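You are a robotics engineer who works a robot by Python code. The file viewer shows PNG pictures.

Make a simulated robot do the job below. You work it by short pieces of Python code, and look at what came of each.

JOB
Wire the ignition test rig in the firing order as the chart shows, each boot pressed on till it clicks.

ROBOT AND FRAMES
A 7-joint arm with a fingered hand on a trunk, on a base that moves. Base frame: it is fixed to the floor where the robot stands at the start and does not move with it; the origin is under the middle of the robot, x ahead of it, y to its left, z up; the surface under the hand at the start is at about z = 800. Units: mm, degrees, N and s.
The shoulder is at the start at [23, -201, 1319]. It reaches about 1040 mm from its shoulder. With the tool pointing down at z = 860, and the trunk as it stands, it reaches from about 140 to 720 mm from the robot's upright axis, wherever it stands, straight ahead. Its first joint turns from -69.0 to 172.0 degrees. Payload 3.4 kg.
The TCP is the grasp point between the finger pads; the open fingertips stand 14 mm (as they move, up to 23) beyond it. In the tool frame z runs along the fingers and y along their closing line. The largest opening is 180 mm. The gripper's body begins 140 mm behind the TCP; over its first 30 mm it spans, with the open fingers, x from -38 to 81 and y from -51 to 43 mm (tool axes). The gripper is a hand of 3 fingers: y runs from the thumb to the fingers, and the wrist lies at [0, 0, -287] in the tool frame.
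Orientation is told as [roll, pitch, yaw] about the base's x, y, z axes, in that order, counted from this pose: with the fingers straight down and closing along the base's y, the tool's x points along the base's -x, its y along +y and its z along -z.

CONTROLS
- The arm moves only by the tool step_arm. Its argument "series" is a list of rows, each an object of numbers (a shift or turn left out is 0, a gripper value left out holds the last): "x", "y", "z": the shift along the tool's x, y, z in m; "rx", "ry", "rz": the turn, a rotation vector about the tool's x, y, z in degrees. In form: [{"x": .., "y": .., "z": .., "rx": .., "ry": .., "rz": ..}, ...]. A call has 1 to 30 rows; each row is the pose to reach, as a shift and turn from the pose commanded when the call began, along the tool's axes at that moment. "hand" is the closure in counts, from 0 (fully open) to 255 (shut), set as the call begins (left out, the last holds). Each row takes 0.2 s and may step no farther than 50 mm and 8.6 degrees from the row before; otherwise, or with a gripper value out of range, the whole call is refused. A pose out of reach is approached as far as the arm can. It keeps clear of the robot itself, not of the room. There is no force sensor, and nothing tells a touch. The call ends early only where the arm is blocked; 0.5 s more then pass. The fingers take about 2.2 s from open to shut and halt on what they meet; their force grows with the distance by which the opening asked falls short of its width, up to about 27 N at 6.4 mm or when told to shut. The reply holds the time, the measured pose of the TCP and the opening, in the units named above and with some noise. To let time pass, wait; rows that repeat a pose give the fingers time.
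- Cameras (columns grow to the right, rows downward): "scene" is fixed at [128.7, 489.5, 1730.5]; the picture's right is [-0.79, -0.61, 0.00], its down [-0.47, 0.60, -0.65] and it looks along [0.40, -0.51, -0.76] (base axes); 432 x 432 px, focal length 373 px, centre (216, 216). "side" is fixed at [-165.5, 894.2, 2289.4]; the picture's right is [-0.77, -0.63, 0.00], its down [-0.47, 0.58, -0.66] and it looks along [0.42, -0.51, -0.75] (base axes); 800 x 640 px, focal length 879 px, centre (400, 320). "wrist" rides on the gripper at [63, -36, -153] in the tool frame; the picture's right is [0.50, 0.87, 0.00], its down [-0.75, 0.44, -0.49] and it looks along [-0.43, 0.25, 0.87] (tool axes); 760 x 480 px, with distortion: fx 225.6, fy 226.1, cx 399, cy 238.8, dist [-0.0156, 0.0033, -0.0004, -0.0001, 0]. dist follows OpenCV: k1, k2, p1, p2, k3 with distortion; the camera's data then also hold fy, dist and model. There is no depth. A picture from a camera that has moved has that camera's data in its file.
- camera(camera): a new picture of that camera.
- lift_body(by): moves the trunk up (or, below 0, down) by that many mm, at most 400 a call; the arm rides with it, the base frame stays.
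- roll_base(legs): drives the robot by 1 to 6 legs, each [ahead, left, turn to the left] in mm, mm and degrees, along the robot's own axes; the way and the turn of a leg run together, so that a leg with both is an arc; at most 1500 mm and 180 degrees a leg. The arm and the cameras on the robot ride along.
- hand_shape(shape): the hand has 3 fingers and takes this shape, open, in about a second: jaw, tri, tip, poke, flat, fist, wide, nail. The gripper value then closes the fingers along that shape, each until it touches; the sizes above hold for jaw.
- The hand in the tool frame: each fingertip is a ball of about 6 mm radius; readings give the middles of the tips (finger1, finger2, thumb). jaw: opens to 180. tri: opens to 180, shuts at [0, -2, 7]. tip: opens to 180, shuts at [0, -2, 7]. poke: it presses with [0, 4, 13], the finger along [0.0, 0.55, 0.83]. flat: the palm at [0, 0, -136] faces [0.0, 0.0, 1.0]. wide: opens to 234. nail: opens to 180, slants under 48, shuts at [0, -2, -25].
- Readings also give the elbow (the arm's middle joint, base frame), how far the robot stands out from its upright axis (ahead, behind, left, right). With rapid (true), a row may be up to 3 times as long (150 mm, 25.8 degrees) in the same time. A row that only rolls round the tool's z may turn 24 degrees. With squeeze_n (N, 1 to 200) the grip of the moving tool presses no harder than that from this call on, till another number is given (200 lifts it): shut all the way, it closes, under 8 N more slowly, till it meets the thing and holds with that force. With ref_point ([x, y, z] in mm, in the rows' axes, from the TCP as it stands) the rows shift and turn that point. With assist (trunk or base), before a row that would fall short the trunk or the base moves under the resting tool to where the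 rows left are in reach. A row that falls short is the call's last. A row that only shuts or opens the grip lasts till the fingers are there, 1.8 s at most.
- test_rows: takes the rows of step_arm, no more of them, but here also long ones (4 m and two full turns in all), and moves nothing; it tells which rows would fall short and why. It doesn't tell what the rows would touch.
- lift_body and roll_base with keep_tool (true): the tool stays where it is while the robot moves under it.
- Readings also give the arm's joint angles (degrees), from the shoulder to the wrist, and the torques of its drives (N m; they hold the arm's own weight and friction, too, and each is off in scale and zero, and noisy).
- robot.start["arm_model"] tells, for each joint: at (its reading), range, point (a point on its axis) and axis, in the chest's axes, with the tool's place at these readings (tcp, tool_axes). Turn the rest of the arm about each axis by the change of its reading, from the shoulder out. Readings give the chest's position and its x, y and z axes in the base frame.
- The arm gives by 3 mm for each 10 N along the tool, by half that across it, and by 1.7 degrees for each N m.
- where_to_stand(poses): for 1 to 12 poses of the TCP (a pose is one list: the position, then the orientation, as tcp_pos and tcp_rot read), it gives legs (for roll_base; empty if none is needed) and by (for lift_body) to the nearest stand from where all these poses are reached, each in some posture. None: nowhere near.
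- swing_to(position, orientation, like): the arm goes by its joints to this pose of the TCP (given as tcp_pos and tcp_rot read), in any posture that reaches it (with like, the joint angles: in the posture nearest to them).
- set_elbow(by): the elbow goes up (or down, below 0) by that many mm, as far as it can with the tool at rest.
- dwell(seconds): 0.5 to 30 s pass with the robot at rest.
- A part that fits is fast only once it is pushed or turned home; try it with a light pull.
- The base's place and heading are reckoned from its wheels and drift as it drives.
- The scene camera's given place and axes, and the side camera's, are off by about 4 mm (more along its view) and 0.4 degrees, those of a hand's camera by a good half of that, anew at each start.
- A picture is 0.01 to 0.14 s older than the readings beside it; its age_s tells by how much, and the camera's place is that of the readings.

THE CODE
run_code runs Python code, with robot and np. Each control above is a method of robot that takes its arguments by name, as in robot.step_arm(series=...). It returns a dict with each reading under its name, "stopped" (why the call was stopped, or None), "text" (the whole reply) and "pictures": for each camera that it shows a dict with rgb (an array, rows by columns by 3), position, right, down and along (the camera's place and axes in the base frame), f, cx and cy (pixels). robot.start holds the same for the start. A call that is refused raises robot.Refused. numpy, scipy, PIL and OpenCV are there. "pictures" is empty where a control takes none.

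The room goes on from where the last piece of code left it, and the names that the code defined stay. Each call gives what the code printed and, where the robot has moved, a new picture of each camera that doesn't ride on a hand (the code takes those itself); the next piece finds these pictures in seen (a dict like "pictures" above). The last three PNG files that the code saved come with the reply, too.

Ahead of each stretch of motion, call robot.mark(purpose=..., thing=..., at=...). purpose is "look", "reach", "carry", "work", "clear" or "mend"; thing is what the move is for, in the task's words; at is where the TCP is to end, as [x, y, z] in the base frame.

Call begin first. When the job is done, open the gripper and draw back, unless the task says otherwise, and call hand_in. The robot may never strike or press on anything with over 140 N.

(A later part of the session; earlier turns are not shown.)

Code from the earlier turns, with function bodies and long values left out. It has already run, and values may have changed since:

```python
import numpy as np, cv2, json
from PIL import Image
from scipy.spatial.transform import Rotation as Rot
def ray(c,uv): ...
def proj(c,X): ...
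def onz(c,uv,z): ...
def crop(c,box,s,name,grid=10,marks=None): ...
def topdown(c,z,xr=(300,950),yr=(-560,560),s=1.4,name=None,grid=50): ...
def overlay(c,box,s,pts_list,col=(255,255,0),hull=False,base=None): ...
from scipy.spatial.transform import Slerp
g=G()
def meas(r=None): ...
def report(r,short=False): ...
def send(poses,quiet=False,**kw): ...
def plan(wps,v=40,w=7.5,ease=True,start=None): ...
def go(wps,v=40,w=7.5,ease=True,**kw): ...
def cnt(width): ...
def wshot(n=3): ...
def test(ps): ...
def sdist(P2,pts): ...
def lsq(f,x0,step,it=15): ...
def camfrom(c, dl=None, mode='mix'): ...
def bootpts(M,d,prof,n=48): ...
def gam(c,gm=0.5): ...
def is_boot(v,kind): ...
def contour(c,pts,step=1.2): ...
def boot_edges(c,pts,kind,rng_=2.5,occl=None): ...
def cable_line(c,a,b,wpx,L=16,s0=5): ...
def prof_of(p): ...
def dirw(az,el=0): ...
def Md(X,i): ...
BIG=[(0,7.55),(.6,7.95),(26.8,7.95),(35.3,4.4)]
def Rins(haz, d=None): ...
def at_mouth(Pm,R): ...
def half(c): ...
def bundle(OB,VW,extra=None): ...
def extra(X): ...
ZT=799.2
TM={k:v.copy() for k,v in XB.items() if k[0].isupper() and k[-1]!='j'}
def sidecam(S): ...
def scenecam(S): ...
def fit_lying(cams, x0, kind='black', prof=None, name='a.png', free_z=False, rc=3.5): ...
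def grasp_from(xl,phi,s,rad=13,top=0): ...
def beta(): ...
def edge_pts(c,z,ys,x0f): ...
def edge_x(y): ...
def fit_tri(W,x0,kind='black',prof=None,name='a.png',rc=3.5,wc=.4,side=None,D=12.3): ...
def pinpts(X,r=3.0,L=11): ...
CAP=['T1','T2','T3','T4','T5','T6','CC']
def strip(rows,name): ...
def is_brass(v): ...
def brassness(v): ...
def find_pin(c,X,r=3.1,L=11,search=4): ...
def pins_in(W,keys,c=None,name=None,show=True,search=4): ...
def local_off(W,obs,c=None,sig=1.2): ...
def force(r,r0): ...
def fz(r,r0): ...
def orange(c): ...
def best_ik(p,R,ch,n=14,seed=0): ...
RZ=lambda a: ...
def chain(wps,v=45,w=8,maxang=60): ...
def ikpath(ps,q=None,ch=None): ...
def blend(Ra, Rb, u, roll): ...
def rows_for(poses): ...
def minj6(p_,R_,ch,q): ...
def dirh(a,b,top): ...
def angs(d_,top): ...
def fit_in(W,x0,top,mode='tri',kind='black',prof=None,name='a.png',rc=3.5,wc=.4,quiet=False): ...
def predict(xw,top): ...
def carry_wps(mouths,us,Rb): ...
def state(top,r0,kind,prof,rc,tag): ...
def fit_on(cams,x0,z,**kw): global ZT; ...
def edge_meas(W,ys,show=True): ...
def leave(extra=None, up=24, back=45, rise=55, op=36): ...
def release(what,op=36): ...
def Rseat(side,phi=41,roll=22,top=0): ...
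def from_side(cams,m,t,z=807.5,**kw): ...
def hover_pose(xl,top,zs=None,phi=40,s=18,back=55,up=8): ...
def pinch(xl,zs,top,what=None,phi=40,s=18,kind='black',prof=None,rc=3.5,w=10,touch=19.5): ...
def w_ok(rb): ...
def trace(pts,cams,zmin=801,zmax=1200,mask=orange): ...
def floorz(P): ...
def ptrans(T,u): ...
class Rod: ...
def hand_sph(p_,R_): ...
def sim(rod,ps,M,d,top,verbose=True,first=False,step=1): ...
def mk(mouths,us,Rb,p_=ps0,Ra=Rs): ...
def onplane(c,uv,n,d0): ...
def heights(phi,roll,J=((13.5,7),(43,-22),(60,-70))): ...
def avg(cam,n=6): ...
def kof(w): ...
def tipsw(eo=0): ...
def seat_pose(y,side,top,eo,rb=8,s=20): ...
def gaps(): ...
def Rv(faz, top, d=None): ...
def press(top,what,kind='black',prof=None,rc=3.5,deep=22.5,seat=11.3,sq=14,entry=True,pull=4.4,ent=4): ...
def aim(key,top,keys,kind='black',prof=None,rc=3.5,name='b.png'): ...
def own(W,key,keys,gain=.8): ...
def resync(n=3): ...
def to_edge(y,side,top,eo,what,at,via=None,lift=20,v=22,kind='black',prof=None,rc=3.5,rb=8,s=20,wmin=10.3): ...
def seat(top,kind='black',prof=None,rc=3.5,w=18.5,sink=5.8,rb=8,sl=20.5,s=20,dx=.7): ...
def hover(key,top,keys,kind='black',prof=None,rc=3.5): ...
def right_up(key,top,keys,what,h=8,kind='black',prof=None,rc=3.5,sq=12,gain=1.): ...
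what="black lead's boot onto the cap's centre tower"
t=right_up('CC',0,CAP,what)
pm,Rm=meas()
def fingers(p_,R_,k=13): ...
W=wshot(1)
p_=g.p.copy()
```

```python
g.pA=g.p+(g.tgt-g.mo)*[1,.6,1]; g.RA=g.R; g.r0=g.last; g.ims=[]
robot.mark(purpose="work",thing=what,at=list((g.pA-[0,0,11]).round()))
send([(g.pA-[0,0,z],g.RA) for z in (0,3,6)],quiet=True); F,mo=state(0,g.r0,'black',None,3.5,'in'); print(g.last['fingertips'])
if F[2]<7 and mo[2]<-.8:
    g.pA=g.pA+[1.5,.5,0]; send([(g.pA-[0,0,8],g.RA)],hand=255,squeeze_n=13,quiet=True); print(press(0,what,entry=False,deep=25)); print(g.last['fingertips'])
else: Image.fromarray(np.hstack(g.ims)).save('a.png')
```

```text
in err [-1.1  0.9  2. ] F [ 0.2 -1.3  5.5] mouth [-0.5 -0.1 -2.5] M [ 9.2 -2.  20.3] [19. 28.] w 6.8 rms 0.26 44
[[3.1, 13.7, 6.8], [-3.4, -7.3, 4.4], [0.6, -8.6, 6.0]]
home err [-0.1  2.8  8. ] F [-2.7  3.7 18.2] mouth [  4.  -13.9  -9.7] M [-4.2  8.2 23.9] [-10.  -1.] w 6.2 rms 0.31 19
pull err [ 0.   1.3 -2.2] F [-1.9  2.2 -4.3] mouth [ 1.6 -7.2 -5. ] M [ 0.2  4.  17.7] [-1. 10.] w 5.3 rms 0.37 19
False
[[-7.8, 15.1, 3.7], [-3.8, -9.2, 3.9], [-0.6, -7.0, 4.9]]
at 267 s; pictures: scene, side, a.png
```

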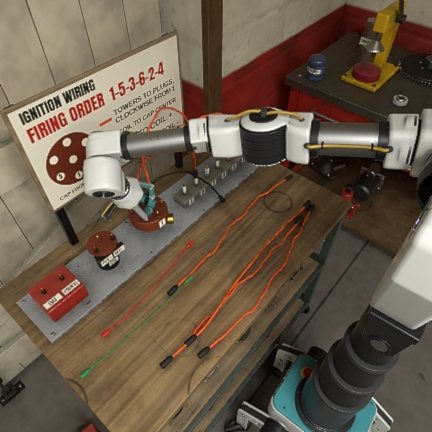

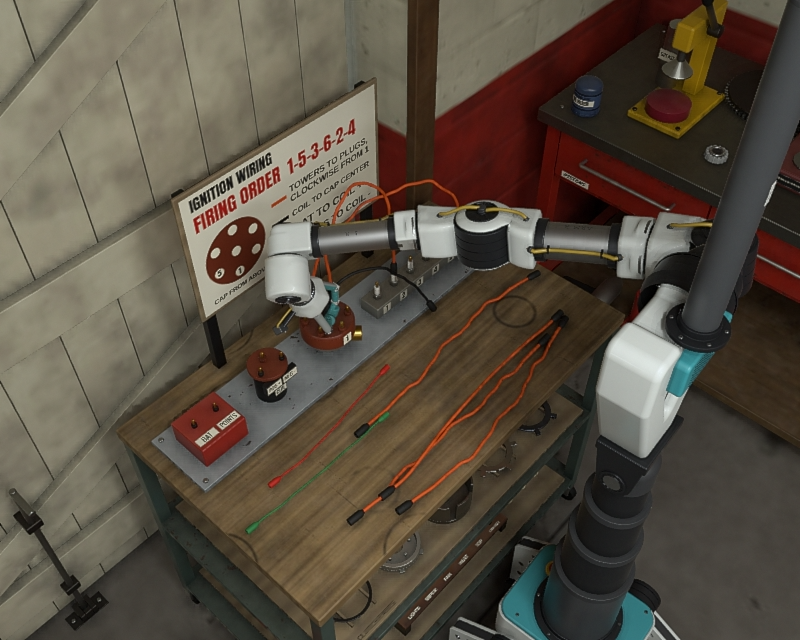

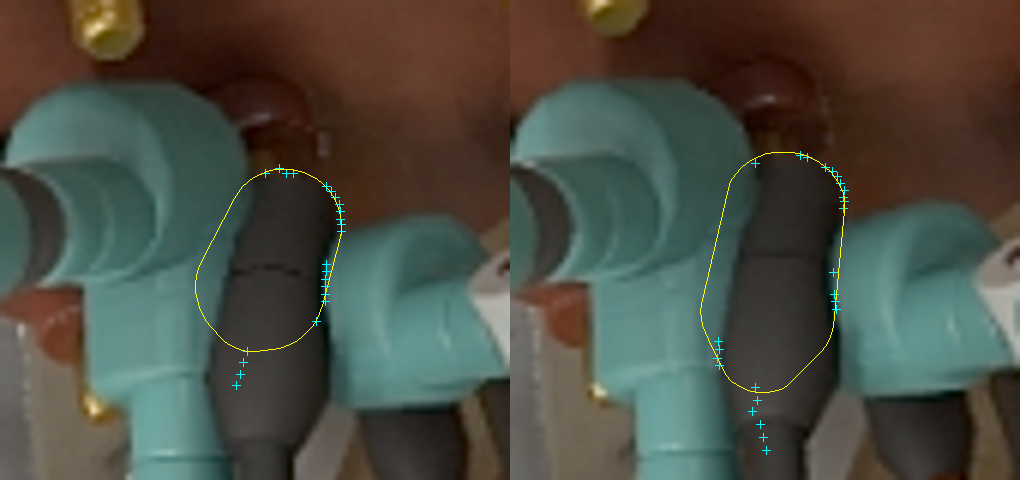

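```python
def fit_pin(W,key,z0,d0,kind='black',prof=None,rc=3.5,name='a.png',tg=None,occ=None):
    # a boot that stands on a pin: depth and lean, in the base frame
    prof=prof or BIG; L=prof[-1][0]; c=camfrom(W) if 'tp' in W else W; tg=g.tgt if tg is None else tg; x=np.array([0,0,z0,d0[0],d0[1]],float)
    def md(x): d=np.array([np.radians(x[3]),np.radians(x[4]),-1]); return tg+x[:3],d/np.linalg.norm(d)
    for rg in (4,2.5,1.5):
        M,d=md(x); a=proj(c,M-d*L); b=proj(c,M-d*(L+15)); u=(b-a)/np.linalg.norm(b-a); k=c['f']/np.linalg.norm(M-d*L-c['position'])
        Ee=boot_edges(c,bootpts(M,d,prof),kind,rg,lambda e,t:(t and kind!='green' and (occ is None or occ(e))) or ((e-a)@u>-1.5*k and abs((e-a)@[u[1],-u[0]])<(rc+1)*k)).reshape(-1,2); Cl=cable_line(c,a,b,2*rc*k,L=10*k,s0=4*k)
        def f(x):
            M,d=md(x); a=proj(c,M-d*L); b=proj(c,M-d*(L+15)); u=(b-a)/np.linalg.norm(b-a); r=sdist(proj(c,bootpts(M,d,prof)),Ee); r=np.sign(r)*np.sqrt(np.log1p((r/.5)**2))*.5
            rl=(Cl-a)@[-u[1],u[0]]; return np.r_[r,np.sign(rl)*np.sqrt(np.log1p((rl/.7)**2))*.25,x[:2]*.6,x[3:]*.04]
        x,r_=lsq(f,x,np.array([.1,.1,.1,.3,.3]),10)
    M,d=md(x); q=proj(c,M-d*L/2); box=(int(q[0])-40,int(q[1])-40,int(q[0])+40,int(q[1])+40)
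    im=overlay(c,box,6,[bootpts(M,d,prof)],hull=True,base=crop(gam(c,.6),box,6,None,marks=np.vstack([Ee,Cl]),grid=0))
    if name: Image.fromarray(im).save(name)
    print(key,'mouth',x[:3].round(1),'lean',x[3:].round(1),'n',len(Ee),len(Cl),'rms',np.sqrt(np.mean(r_**2)).round(2)); g.im=im; return M,d
W=wshot(3); c=camfrom(W); obs,_=pins_in(W,[k for k in CAP if k not in g.done and k!='CC'],c); g.tgt=TM['CC']+local_off(W,obs,c,sig=2); print(g.tgt-TM['CC'])
Mw,dw=fit_pin(W,'CC',-2,(8,3),occ=lambda e:e[1]<238 or e[0]>405)
pm,Rm=meas(); print('in hand',(Rm.T@(Mw-pm)).round(1),angs(Rm.T@dw,0),[(round(float(-(pm+Rm@np.array(t)-Mw)@dw),1),round(float(np.linalg.norm(np.cross(pm+Rm@np.array(t)-Mw,dw))),1)) for t in g.last['fingertips']])
crop(gam(W,.6),(330,150,470,290),6,'w.png',grid=20)
```

```text
T3 [2.71 6.34] 0.98 -0.31;  T5 [3.2  6.13] 0.94 0.27;
[ 1.37814861 -2.32924638  3.15095702]
CC mouth [ 0.1 -0.2 -4.1] lean [12.7 -3.2] n 24 7 rms 0.24
in hand [ 2.   2.5 12. ] (np.float64(13.164297907506251), np.float64(23.43250235836234)) [(14.0, 11.3), (7.1, 13.7), (5.4, 10.9)]
at 267 s; pictures: a.png, w.png
```

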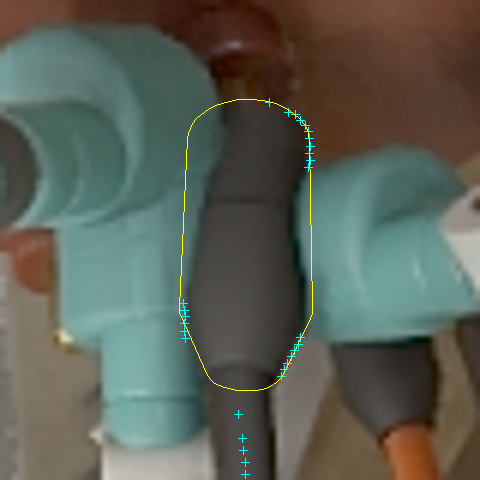

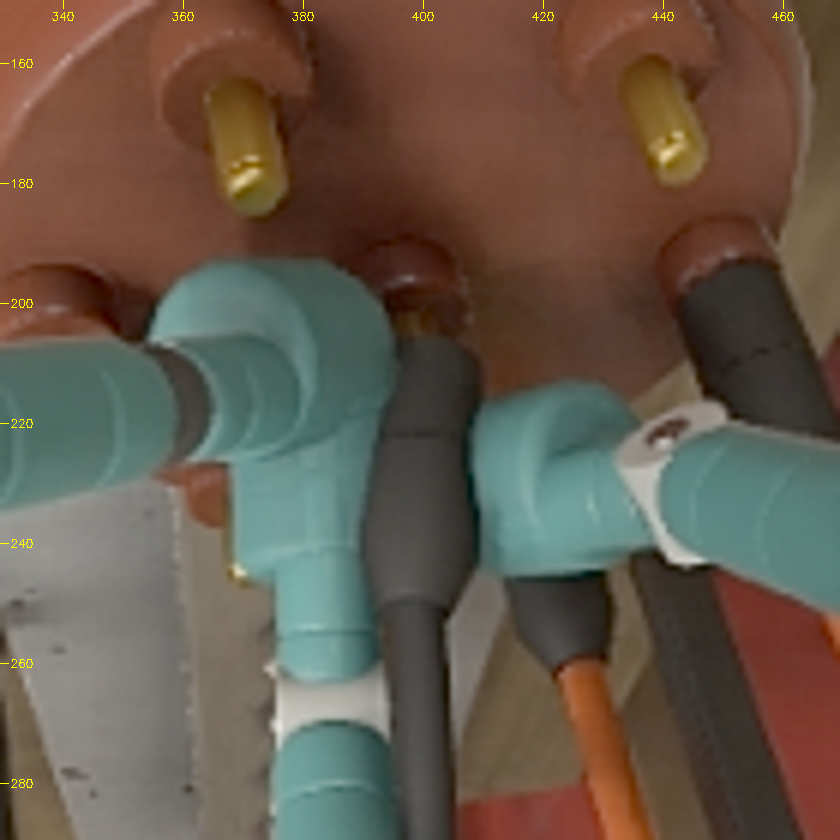

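```python
def Rtilt(faz,top,tilt,taz):
    zt=-np.array([*(np.sin(np.radians(tilt))*dirw(taz))[:2],np.cos(np.radians(tilt))]); h=dirw(faz); h=h-zt*(h@zt); h/=np.linalg.norm(h)
    return np.array([np.cross(-h,zt),-h,zt]).T@RZ(-120*top)
g.tgt=TM['CC']+[1.0,-.6,.7]
robot.mark(purpose="mend",thing=what,at=list((g.tgt+[0,0,23]).round()))
Rn=Rtilt(153,0,9,150); Sf=Slerp([0,1],Rot.from_matrix([g.R,Rn])); c0=g.p+g.R[:,2]*6; print(c0-g.tgt)
cs_=[g.tgt+[-2,-.3,9.5],g.tgt+[-2,0,10.5],g.tgt+[-2,0,12],g.tgt+[-1.8,0,13.5],g.tgt+[-1.5,0,14.5],g.tgt+[-1.2,0,15.5],g.tgt+[-1,0,16]]
ps=[(c_-Sf(u).as_matrix()[:,2]*7,Sf(u).as_matrix()) for c_,u in zip(cs_,(0,.05,.25,.48,.7,.9,1))]
r=send([((g.p+ps[0][0])/2,g.R)]+ps,hand=cnt(17),squeeze_n=5)
W=wshot(3); c=camfrom(W); obs,_=pins_in(W,[k for k in CAP if k not in g.done and k!='CC'],c); g.tgt=TM['CC']+local_off(W,obs,c,sig=2); print(g.tgt-TM['CC'])
Mw,dw=fit_pin(W,'CC',-2,(8,5),occ=lambda e:e[1]<223); crop(gam(W,.6),(330,150,470,290),5,'w.png',grid=20)
```

```text
[-3.87322088 -0.82075751  5.28326849]
t 269.6 pos [746.8  20.5 943.1] err [ 0.1 -0.7  0.7] rot [-0.2 -0.   0.1] w 15.7 stop None
  q [79.3, 5.7, -79.0, 46.3, -113.6, 86.2, -113.1] tau [31.37, -2.69, 7.58, 3.15, 0.96, -0.25, 0.07] elbow [451.0, -207.7, 1251.2] tips [[13.0, 7.1, 6.5], [-12.8, 8.1, 7.3], [0.3, -15.1, 8.9]] chest [56.8, -2.7, 1321.3]
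  T3 [2.21 1.47] 0.76 -0.3;  T5 [2.07 1.2 ] 0.96 -0.13;
[ 1.43811704 -0.60434141  1.14336184]
CC mouth [  -0.     0.  -130.5] lean [3.2 0.3] n 0 2 rms 0.13
at 270 s; pictures: scene, side, a.png, w.png
```

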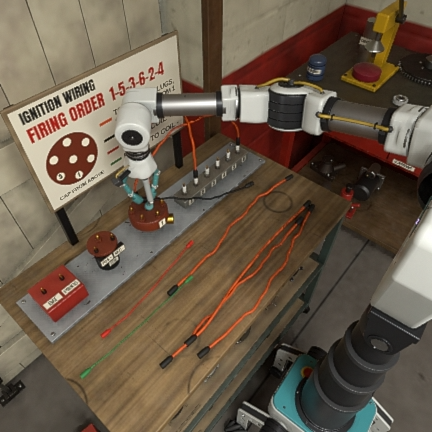

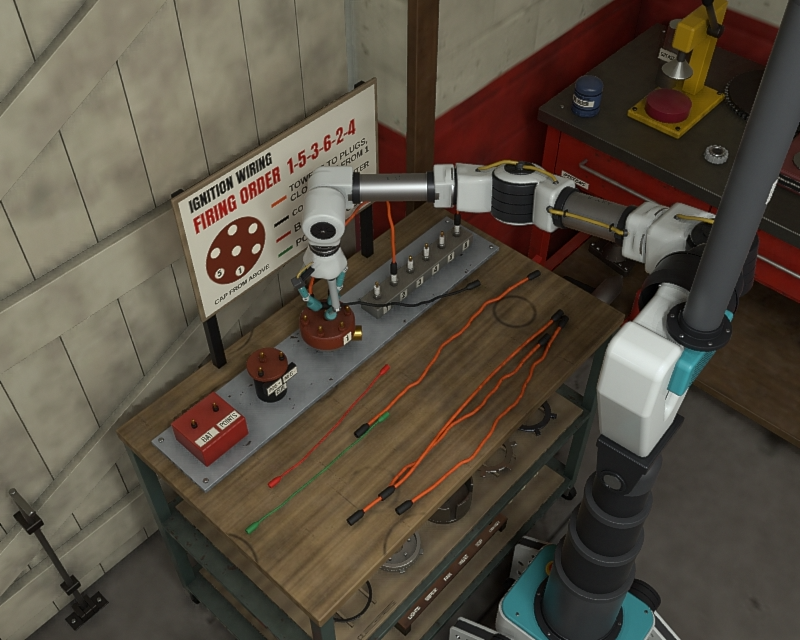

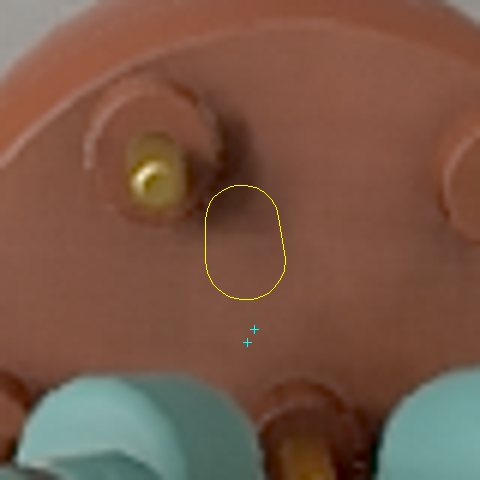

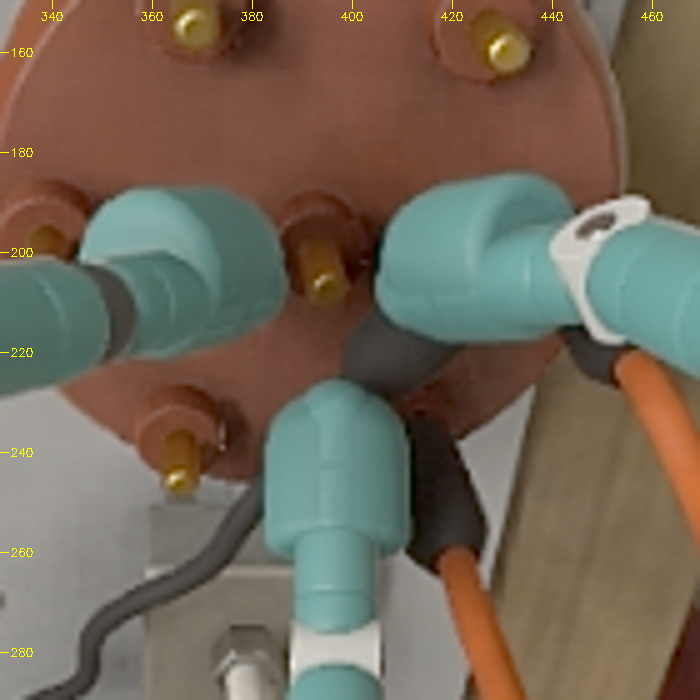

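```python
S=avg('side',4); Cc=avg('scene',4); cs,cc=sidecam(S),scenecam(Cc); cw=camfrom(W)
crop(gam(cs,.8),(300,250,500,350),6,'s.png',grid=10); crop(gam(W,.7),(230,180,470,400),4,'w.png',grid=20)
```

```text
at 270 s; pictures: s.png, w.png
```

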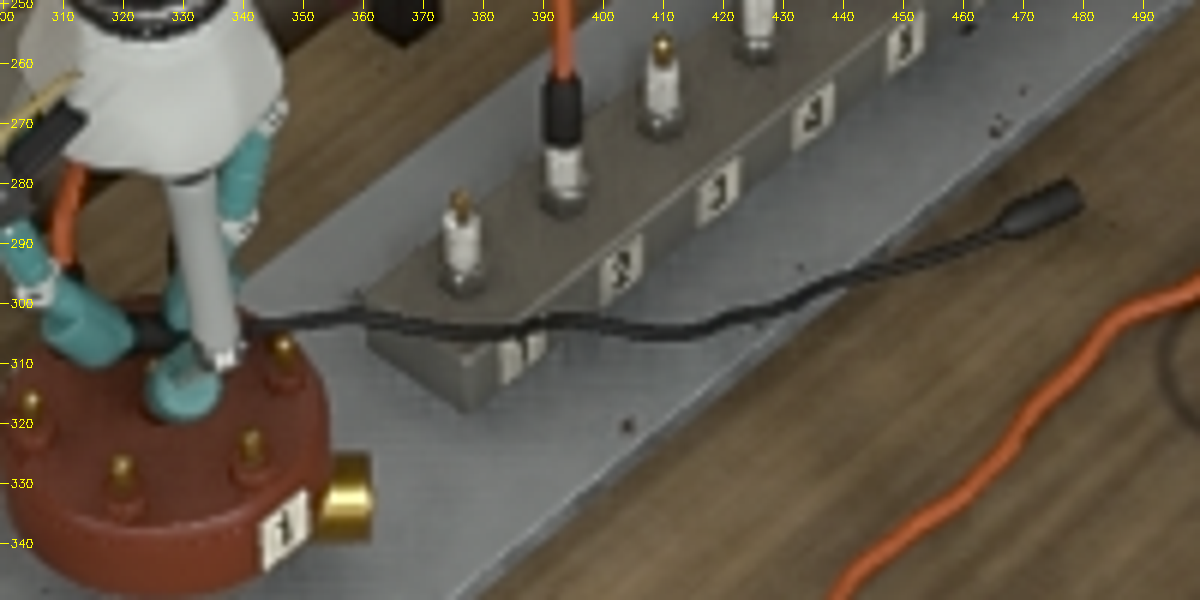

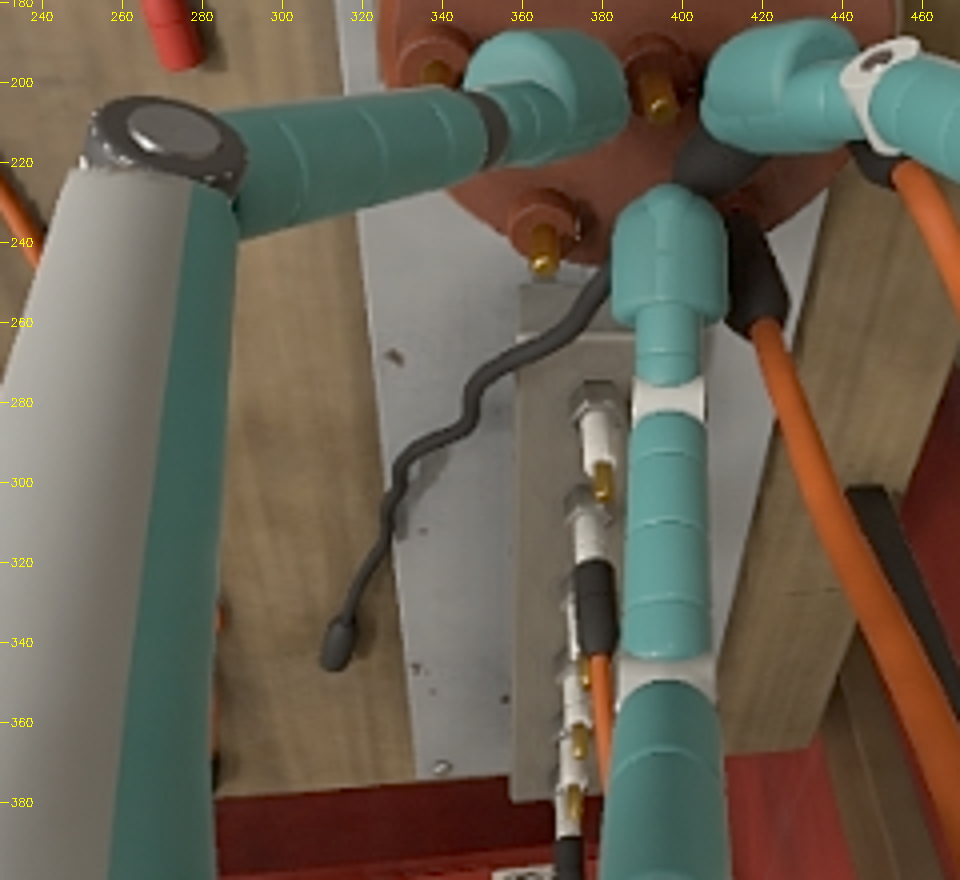

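```python
def match(c1,pts1,c2,poly,z0=800,z1=960):
    poly=np.array(poly,float); t=np.linspace(0,1,20)[:,None]; dense=np.vstack([a+(b-a)*t for a,b in zip(poly[:-1],poly[1:])]); out=[]
    for uv in pts1:
        o,d=ray(c1,uv); zs=np.arange(z0,z1,.5); P=o+d*((zs-o[2])/d[2])[:,None]; q=proj(c2,P); D=np.linalg.norm(q[:,None]-dense[None],axis=2).min(1); k=D.argmin(); out.append(np.r_[P[k],D[k]])
    return np.array(out)
polyw=[(402,225),(390,238),(380,250),(373,260),(365,266),(355,271),(348,277),(346,284),(340,288),(331,294),(328,302),(326,312),(320,323),(316,334)]
print(match(cs,[(343,303.5),(351,303),(359,302),(367,303.5),(376,304.7),(384,305),(393,303),(403,304),(413,305),(425,302),(440,296.5),(465,287.5)],cw,polyw).round(1))
print(onz(cw,(402,222),908),onz(cw,(420,211),908))
```

```text
[[ 743.2  -27.3  905.     0.2]
 [ 736.3  -45.   896.5    0.1]
 [ 727.7  -61.3  892.     0.2]
 [ 722.7  -81.4  874.     0. ]
 [ 708.7  -95.3  868.     0.1]
 [ 699.3 -111.5  860.     0.1]
 [ 692.5 -134.5  852.     0. ]
 [ 680.2 -155.   840.     0.1]
 [ 668.9 -177.1  826.     0.1]
 [ 656.9 -206.2  820.     0.1]
 [ 645.  -247.4  812.5    0.1]
 [ 620.  -311.4  807.5    0.1]]
[757.87723522  -0.98242255 908.        ] [773.70486484  10.11363882 908.        ]
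at 270 s; pictures: none, as the robot has not moved
```

```python
Pc=np.array([723.5,-75,880.]); Rc_=Rtilt(155,0,20,215); pc=Pc-Rc_@[0,-3,5]
print('cable dir in tool',(Rc_.T@dirw(65,27)).round(2))
robot.mark(purpose="mend",thing="the black lead, to lift its slipped boot off the cap",at=list(pc.round()))
Sf=Slerp([0,1],Rot.from_matrix([g.R,Rc_]))
ps=plan([(g.p+[-4,2,22],g.R),((700,-5,975),Sf(.4).as_matrix()),(pc-Rc_[:,2]*62+[-4,8,0],Sf(.95).as_matrix()),(pc-Rc_[:,2]*38,Rc_)],30,7); rr=test(ps+[(pc,Rc_)])
if 'every row' in rr['text']:
    send(ps,hand=cnt(25),squeeze_n=6); W=wshot(2); c=camfrom(W)
    Image.fromarray(overlay(c,(280,100,520,300),4,[np.array([[736.3,-45,896.5],[727.7,-61.3,892],Pc,[722.7,-81.4,874],[708.7,-95.3,868],[699.3,-111.5,860]])],base=crop(gam(W,.7),(280,100,520,300),4,None,marks=proj(c,Pc),grid=20))).save('w.png')
```

```text
cable dir in tool [ 0.99  0.03 -0.16]
every row is in reach
fingertips at the last pose, as now bent (base frame): [[739.0, -68.0, 884.0], [729.0, -91.0, 876.0], [714.0, -69.0, 876.0]]
t 272.6 pos [714.  -86.  921.8] err [-0.1 -1.2  0.9] rot [-0.3  0.3  0. ] w 22.4 stop None
  q [68.1, 34.7, -72.1, 78.2, -111.1, 71.2, -112.5] tau [27.25, 1.44, 9.71, 3.59, 1.22, -0.29, 0.07] elbow [386.0, -394.1, 1203.5] tips [[16.4, 8.7, 6.8], [-16.4, 9.4, 7.5], [-0.1, -19.0, 7.8]] chest [56.1, -3.8, 1322.1]
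at 273 s; pictures: scene, side, w.png
```

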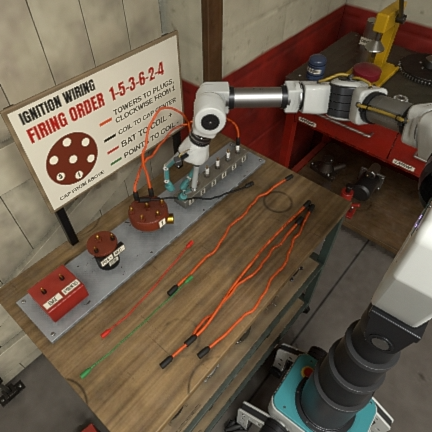

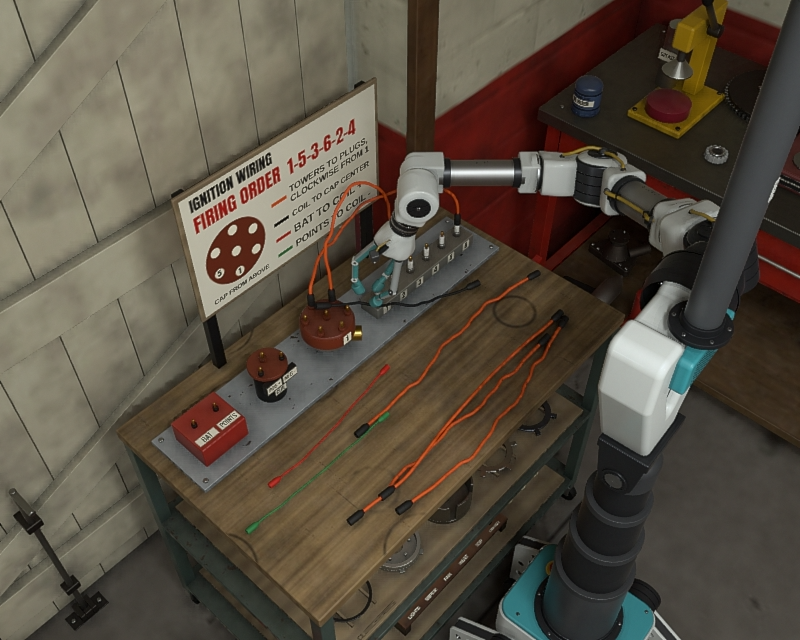

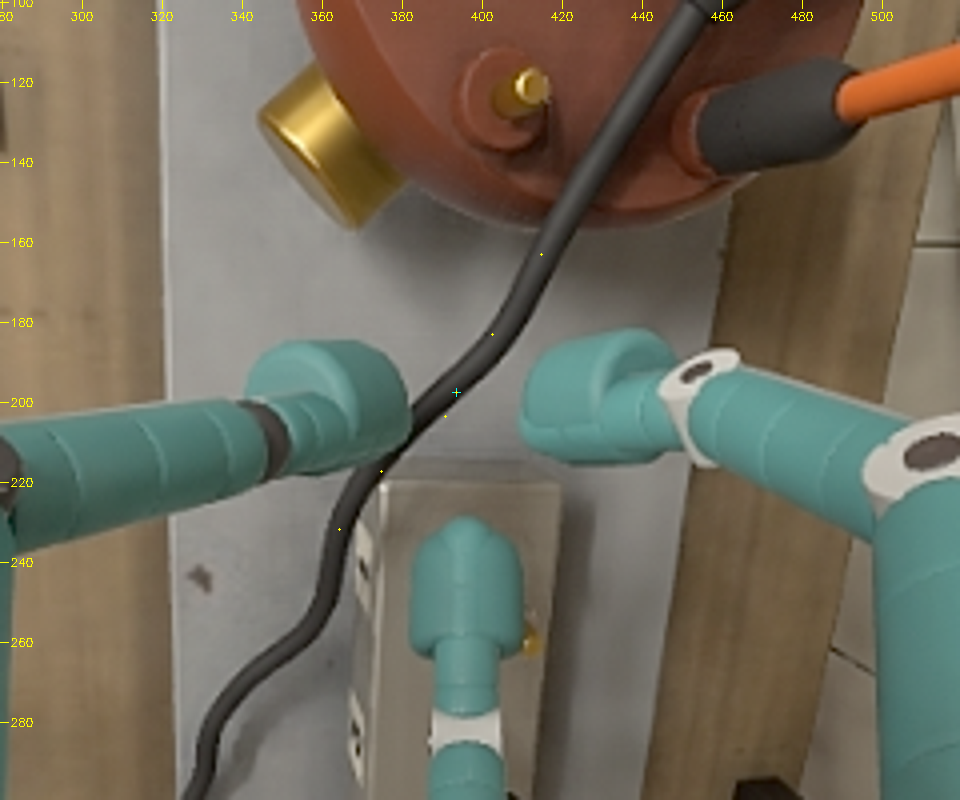

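```python
pc2=pc+[-1,1,1]; d0=g.p-pc2
send([(pc2+d0*a,Rc_) for a in (.7,.35,.1,0)],quiet=True)
r=send([(pc2,Rc_)],hand=255,squeeze_n=6)
if r['gripper_width']>1.5:
    r=go([(pc2+[-2,-2,25],Rc_),(pc2+[-14,-10,58],Rc_)],18,7)
W=wshot(2); crop(gam(W,.7),(260,40,560,300),3,'w.png',grid=20)
```

```text
t 274.9 pos [721.8 -75.9 887.8] err [-1.9  0.5  1.6] rot [-0.3  0.3  0. ] w 0.1 stop None
  q [66.1, 32.1, -73.0, 73.7, -112.4, 67.9, -114.1] tau [27.02, 1.93, 9.25, 4.03, 1.15, -0.34, 0.08] elbow [389.0, -378.8, 1189.3] tips [[7.9, 6.1, 8.7], [-6.3, 4.1, 8.9], [0.3, -8.0, 9.4]] chest [56.1, -3.7, 1322.1]
at 275 s; pictures: scene, side, w.png
```

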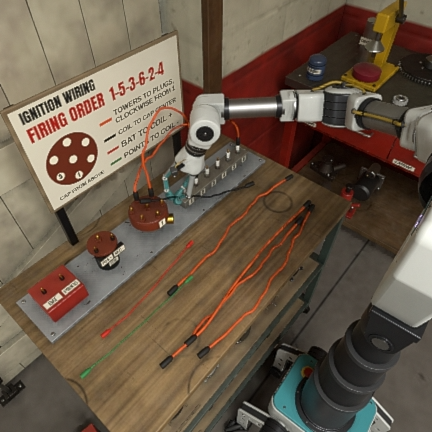

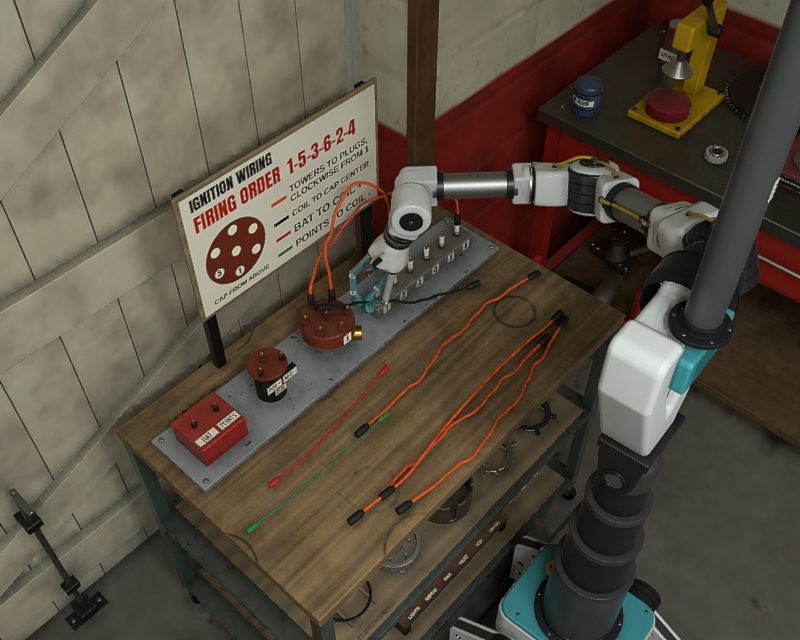

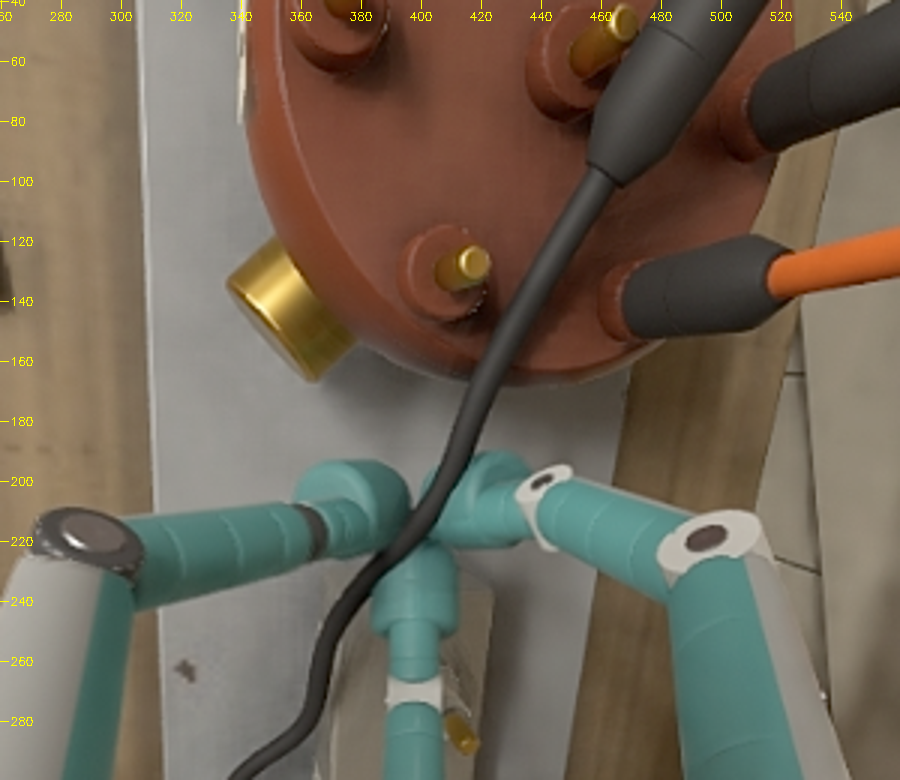

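```python
r=go([(pc2+[-2,-1,25],Rc_),(pc2+[-22,-6,56],Rc_)],18,7)
W=wshot(2); crop(gam(W,.7),(260,20,560,300),3,'w.png',grid=20); S=avg('side',2); crop(S,(300,230,500,350),4,'s.png',grid=20)
```

```text
t 277.0 pos [701.9 -82.4 942.8] err [ 0.2 -0.   0.6] rot [-0.2  0.3  0. ] w 0.1 stop None
  q [69.3, 36.0, -72.0, 82.1, -110.7, 73.2, -110.1] tau [27.3, 1.64, 9.83, 3.88, 1.24, -0.29, 0.15] elbow [383.2, -402.2, 1211.4] tips [[4.7, 5.0, 7.5], [-5.0, 4.4, 7.8], [-0.6, -5.4, 8.6]] chest [56.0, -3.8, 1322.1]
at 278 s; pictures: scene, side, w.png, s.png
```

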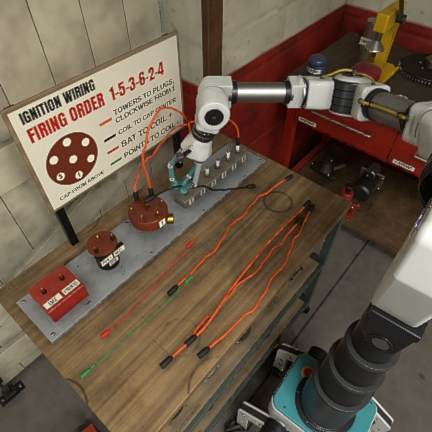

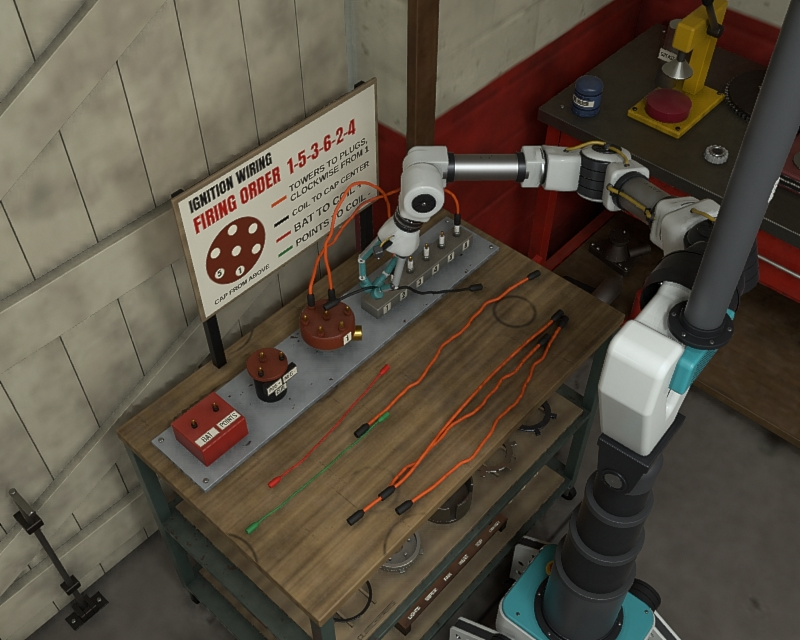

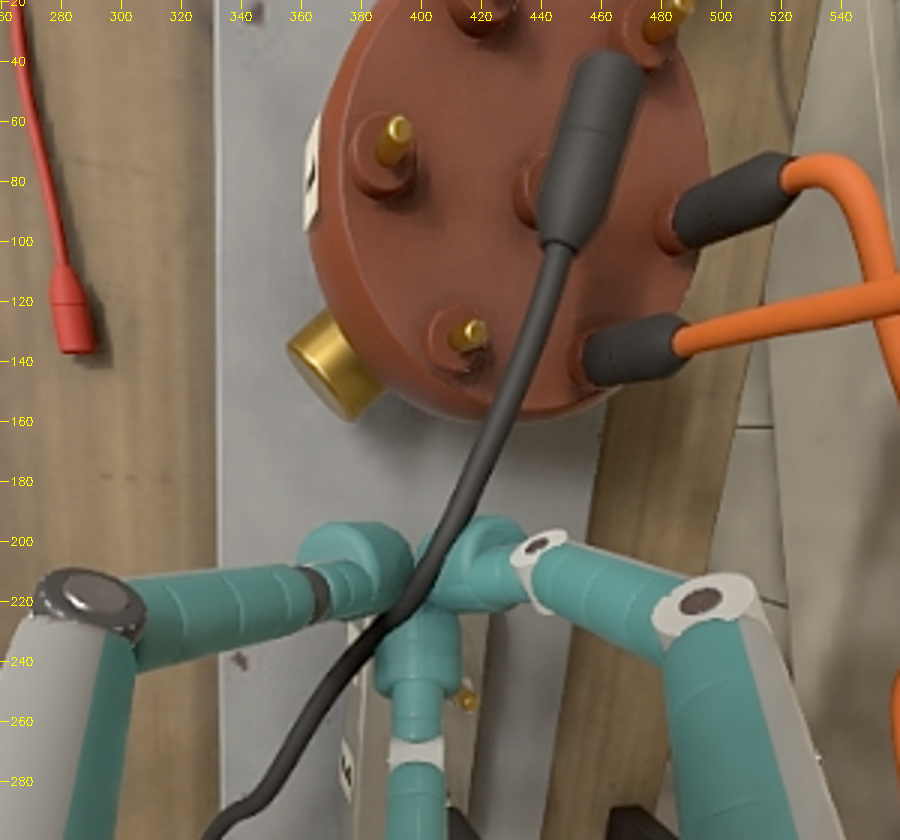

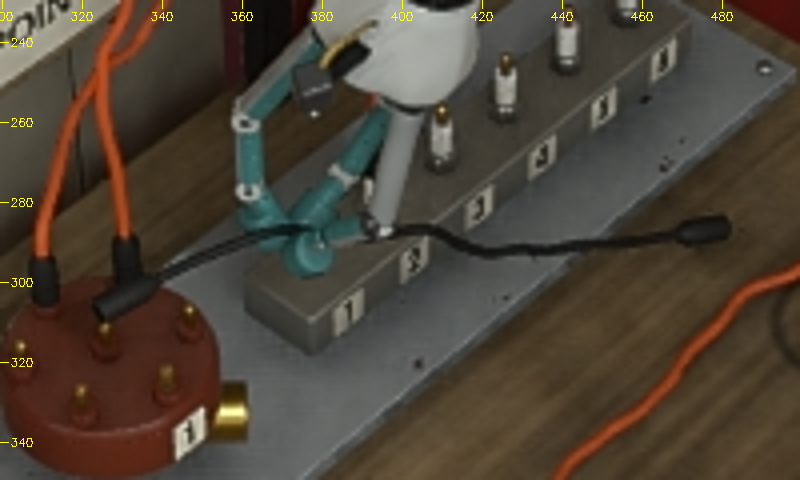

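```python
Rl=Rtilt(168,0,4,200); Sf=Slerp([0,1],Rot.from_matrix([g.R,Rl])); pl=np.array([563,-90,820.])
robot.mark(purpose="mend",thing="the black lead, laid back on the bench",at=list(pl))
go([((640,-90,948),Sf(.2).as_matrix()),((578,-90,900),Sf(.7).as_matrix()),(pl+[2,0,20],Rl),(pl,Rl)],24,7,quiet=True)
send([(pl,Rl),(pl,Rl),(pl+[0,0,2],Rl),(pl+[0,0,10],Rl),(pl+[0,0,28],Rl),(pl+[0,0,45],Rl)],hand=cnt(26),squeeze_n=6)
W=wshot(2); S=avg('side',3); Cc=avg('scene',3); cs,cc,cw=sidecam(S),scenecam(Cc),camfrom(W); Image.fromarray(W['rgb']).resize((1140,720),Image.BICUBIC).save('w.png'); topdown(cs,805,(440,720),(-480,200),1.6,'t.png')
```

```text
t 282.7 pos [564.7 -90.2 864.9] err [ 1.7 -0.2 -0.1] rot [-0.1  0.2  0.1] w 27.8 stop None
  q [66.6, 36.5, -80.8, 93.0, -111.8, 82.9, -112.0] tau [24.43, 1.83, 9.58, 3.42, 1.22, -0.14, 0.06] elbow [376.0, -402.7, 1193.2] tips [[16.5, 10.6, 6.8], [-17.8, 10.2, 7.0], [-0.1, -20.0, 6.0]] chest [55.6, -3.6, 1322.1]
at 283 s; pictures: scene, side, w.png, t.png
```

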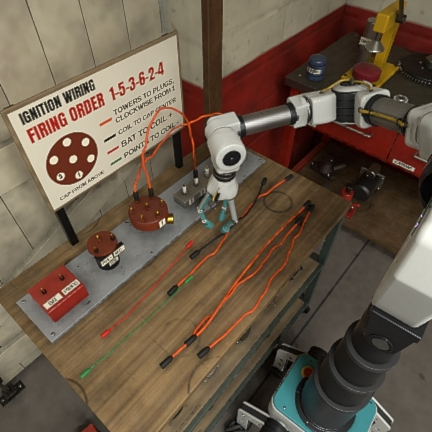

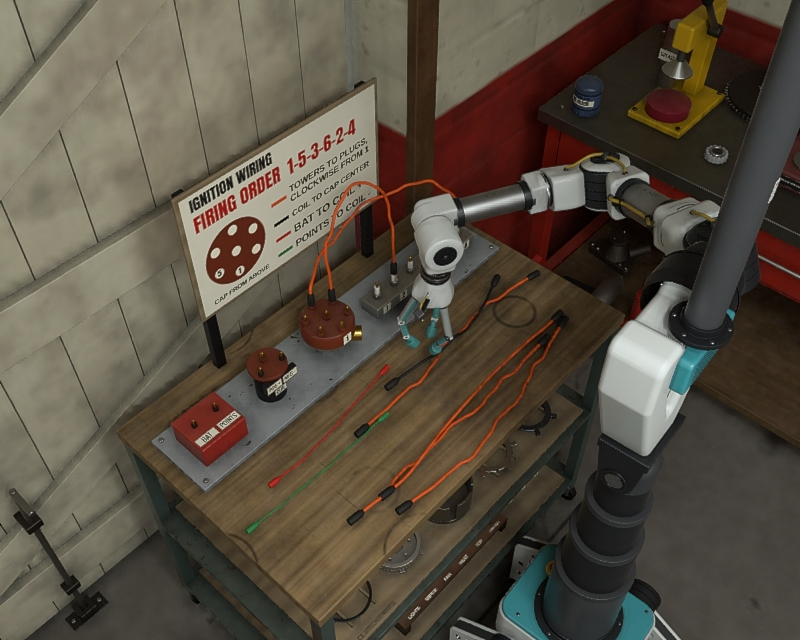

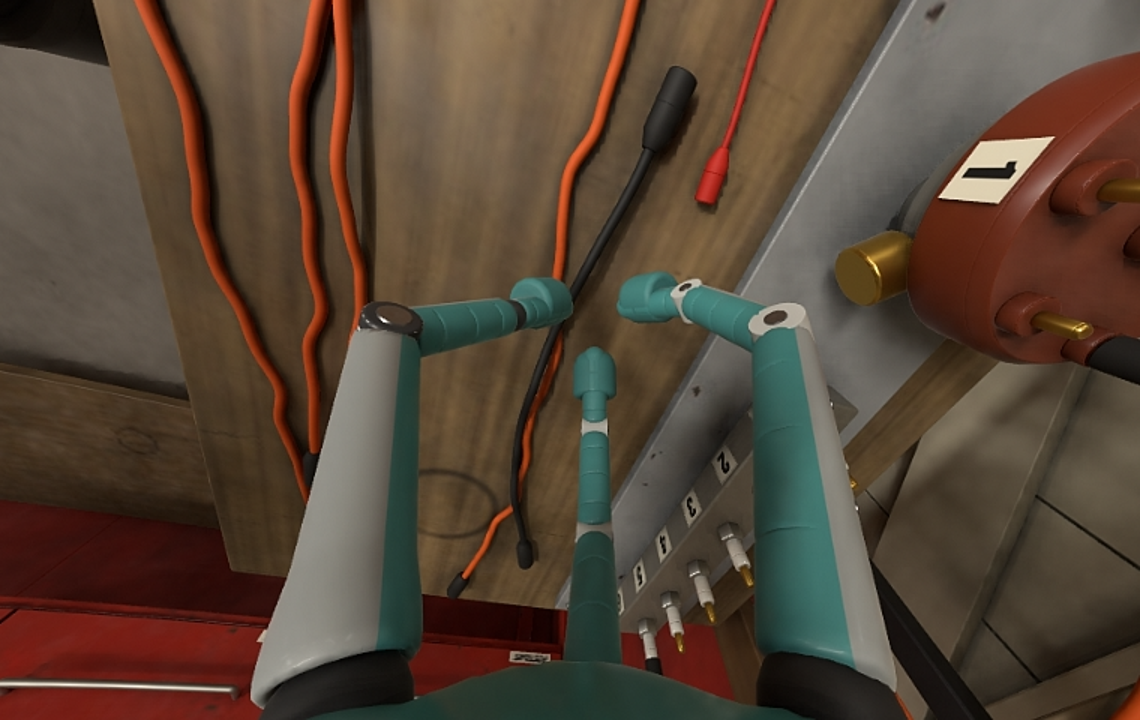

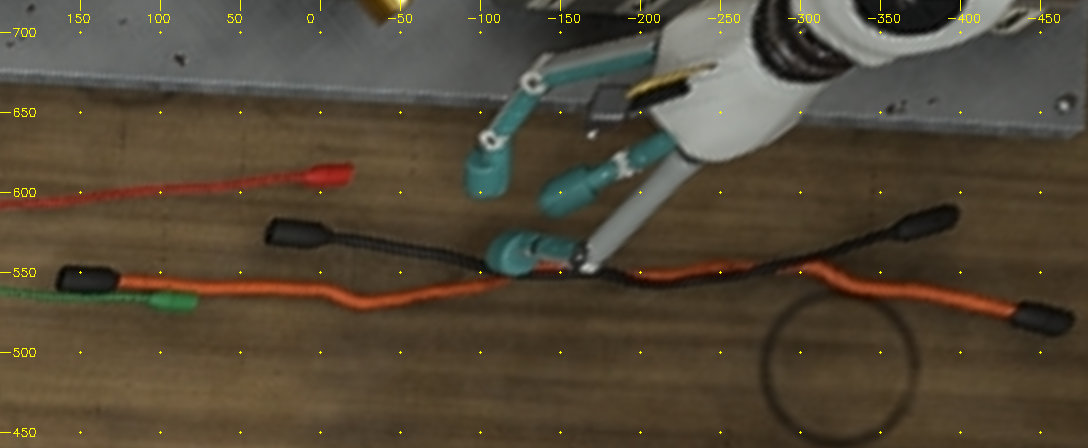

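```python
def press(top,what,kind='black',prof=None,rc=3.5,deep=22.5,seat=11.3,sq=12,entry=True,pull=4.4,ent=5.5):
    g.ims=[]
    def show(): Image.fromarray(np.hstack(g.ims)).save('a.png')
    if entry:
        v=g.R@g.d; ax=np.cross(v,[0,0,-1.]); an=np.arcsin(np.linalg.norm(ax)); ax/=np.linalg.norm(ax); Ra_=g.R; Rq=lambda u:Rot.from_rotvec(ax*an*u).as_matrix()@Ra_
        T=g.p+g.R@g.M+(g.tgt-g.mo); h=g.mo[2]-g.tgt[2]; g.RA=Rq(1); g.pA=T-g.RA@g.M
        robot.mark(purpose="work",thing=what,at=list((g.pA-[0,0,seat]).round()))
        zs=(h*.72,h*.4,5.5,3.5) if h>16 else (max(h*.5+2.5,5),4.5,3.5)
        send([at_mouth(T+[0,0,z],Rq(min(1,(i+1)/2))) for i,z in enumerate(zs)],quiet=True); g.r0=g.last
        send([(g.pA-[0,0,z],g.RA) for z in (.5,ent/2,ent)],quiet=True); F,mo=state(top,g.r0,kind,prof,rc,'in')
        if F[2]>7 or mo[2]>-.3: print('NOT IN'); show(); return False
    send([(g.pA-[0,0,z],g.RA) for z in np.linspace(ent+3,deep,5)],hand=255,squeeze_n=sq,quiet=True); F,mo=state(top,g.r0,kind,prof,rc,'home')
    if mo[2]>-seat+2.6 or g.rms>.3 or g.ne<14: print('NOT HOME?'); show(); return False
    return pull_test(top,kind,prof,rc,seat,pull)
def pull_test(top,kind='black',prof=None,rc=3.5,seat=11.3,pull=4.4):
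    deep=g.pA[2]-g.p[2]; n0=deep-(meas()[0]-g.p)[2]+1; g.n0=n0
    send([(g.pA-[0,0,z],g.RA) for z in ((deep+n0)/2,n0-1.5,n0-1.5-pull)],quiet=True); F,mo=state(top,g.r0,kind,prof,rc,'pull')
    Image.fromarray(np.hstack(g.ims[-3:])).save('a.png'); return F[2]<-4 and mo[2]<-seat+3
xk=from_side([cs,cc,cw],(387,388),(399,379),name=None)
ph,Rg,pg=hover_pose(xk,0,phi=41,s=19.5,back=45); Ra=g.R; tw=np.degrees(Rot.from_matrix(Ra.T@Rg).as_rotvec()[2])
ps=plan([((566,-70,878),blend(Ra,Rg,.45,tw)),(ph+[0,-10,10],blend(Ra,Rg,.92,tw)),(ph,Rg)],36,8); print(len(ps),ph); rr=test(ps+[(pg,Rg)])
if 'every row' in rr['text']:
    robot.mark(purpose="reach",thing="a boot of the black coil lead",at=list(pg.round()))
    r=send(ps,hand=cnt(24),quiet=True); W=wshot(3)
    xk2=fit_lying([camfrom(W),cw],xk,name=None)
    if np.linalg.norm((xk2-xk)[:2])<6:
        im=pinch(xk2,ZT,0,phi=41,s=19.5,touch=18.7)
        if g.be.mean()>-14 and to_edge(-50,1,0,0,"the black lead's boot, by way of the plate's edge to the cap's centre",[748,21,928],lift=24,v=20): print(seat(0,w=17.3,dx=-1.3))
```

```text
mouth [576.3  29.8 806.5] az,el [82.2 -0.5] tail [571.5  -5.2 806.8] [31, 22, 78]
15 [568.86867769 -24.18845013 856.2226563 ]
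every row is in reach
fingertips at the last pose, as now bent (base frame): [[590.0, 6.0, 807.0], [556.0, 10.0, 807.0], [576.0, 28.0, 830.0]]
mouth [576.4  29.9 806.2] az,el [82.  -0.5] tail [571.5  -5.1 806.5] [31, 77]
down err [-0.5 -2.2  0.4] then [-0.8 -1.3  1.3] F [-0.3 -1.   1.2] w 13.4 tips z [8.6, 7.9, 21.1]
mouth [-0.39 -8.   22.9 ] pitch,yaw [40.9 -1.1] n 31 5 rms 0.17 s [21.4 21.1 11.6] dist [11.8 11.6 12.7] under [1. 2.]
mouth [-0.2  -7.11 23.77] pitch,yaw [37.  -0.7] n 28 5 rms 0.15 s [21.5 21.2 12.5] dist [11.7 11.7 13.1] under [1. 4.]
edge 0.25 err [-0.3  0.4  0.5] dir [ 0.08  0.99 -0.12] w 13.4
seat F [-3.7 -5.  10.9] err [-0.1 -2.3  5.1] w 18.3 tips [[14.2, 9.5], [-12.3, 0.4], [-4.1, 18.3]]
mouth [  0.43 -11.57  20.42] pitch,yaw [41.9  0.3] n 33 6 rms 0.17 s [22.1 21.9 10.3] dist [14.7 14.5 10.2] under [19. 16.]
shut w 18.7 [[11.2, 9.8], [-9.8, 2.4], [-3.2, 19.6]]
mouth [ 0.45 -9.96 23.2 ] pitch,yaw [35.5  3.1] n 39 4 rms 0.17 s [21.2 22.5 12.8] dist [11.3 11.5 11.9] under [12. 17.]
w 16.4 [[10.2, 5.2, 7.3], [-12.0, 4.8, 6.9], [0.2, -12.2, 5.9]] gaps [151. 105. 104.]
False
at 297 s; pictures: scene, side, b.png, a.png
```

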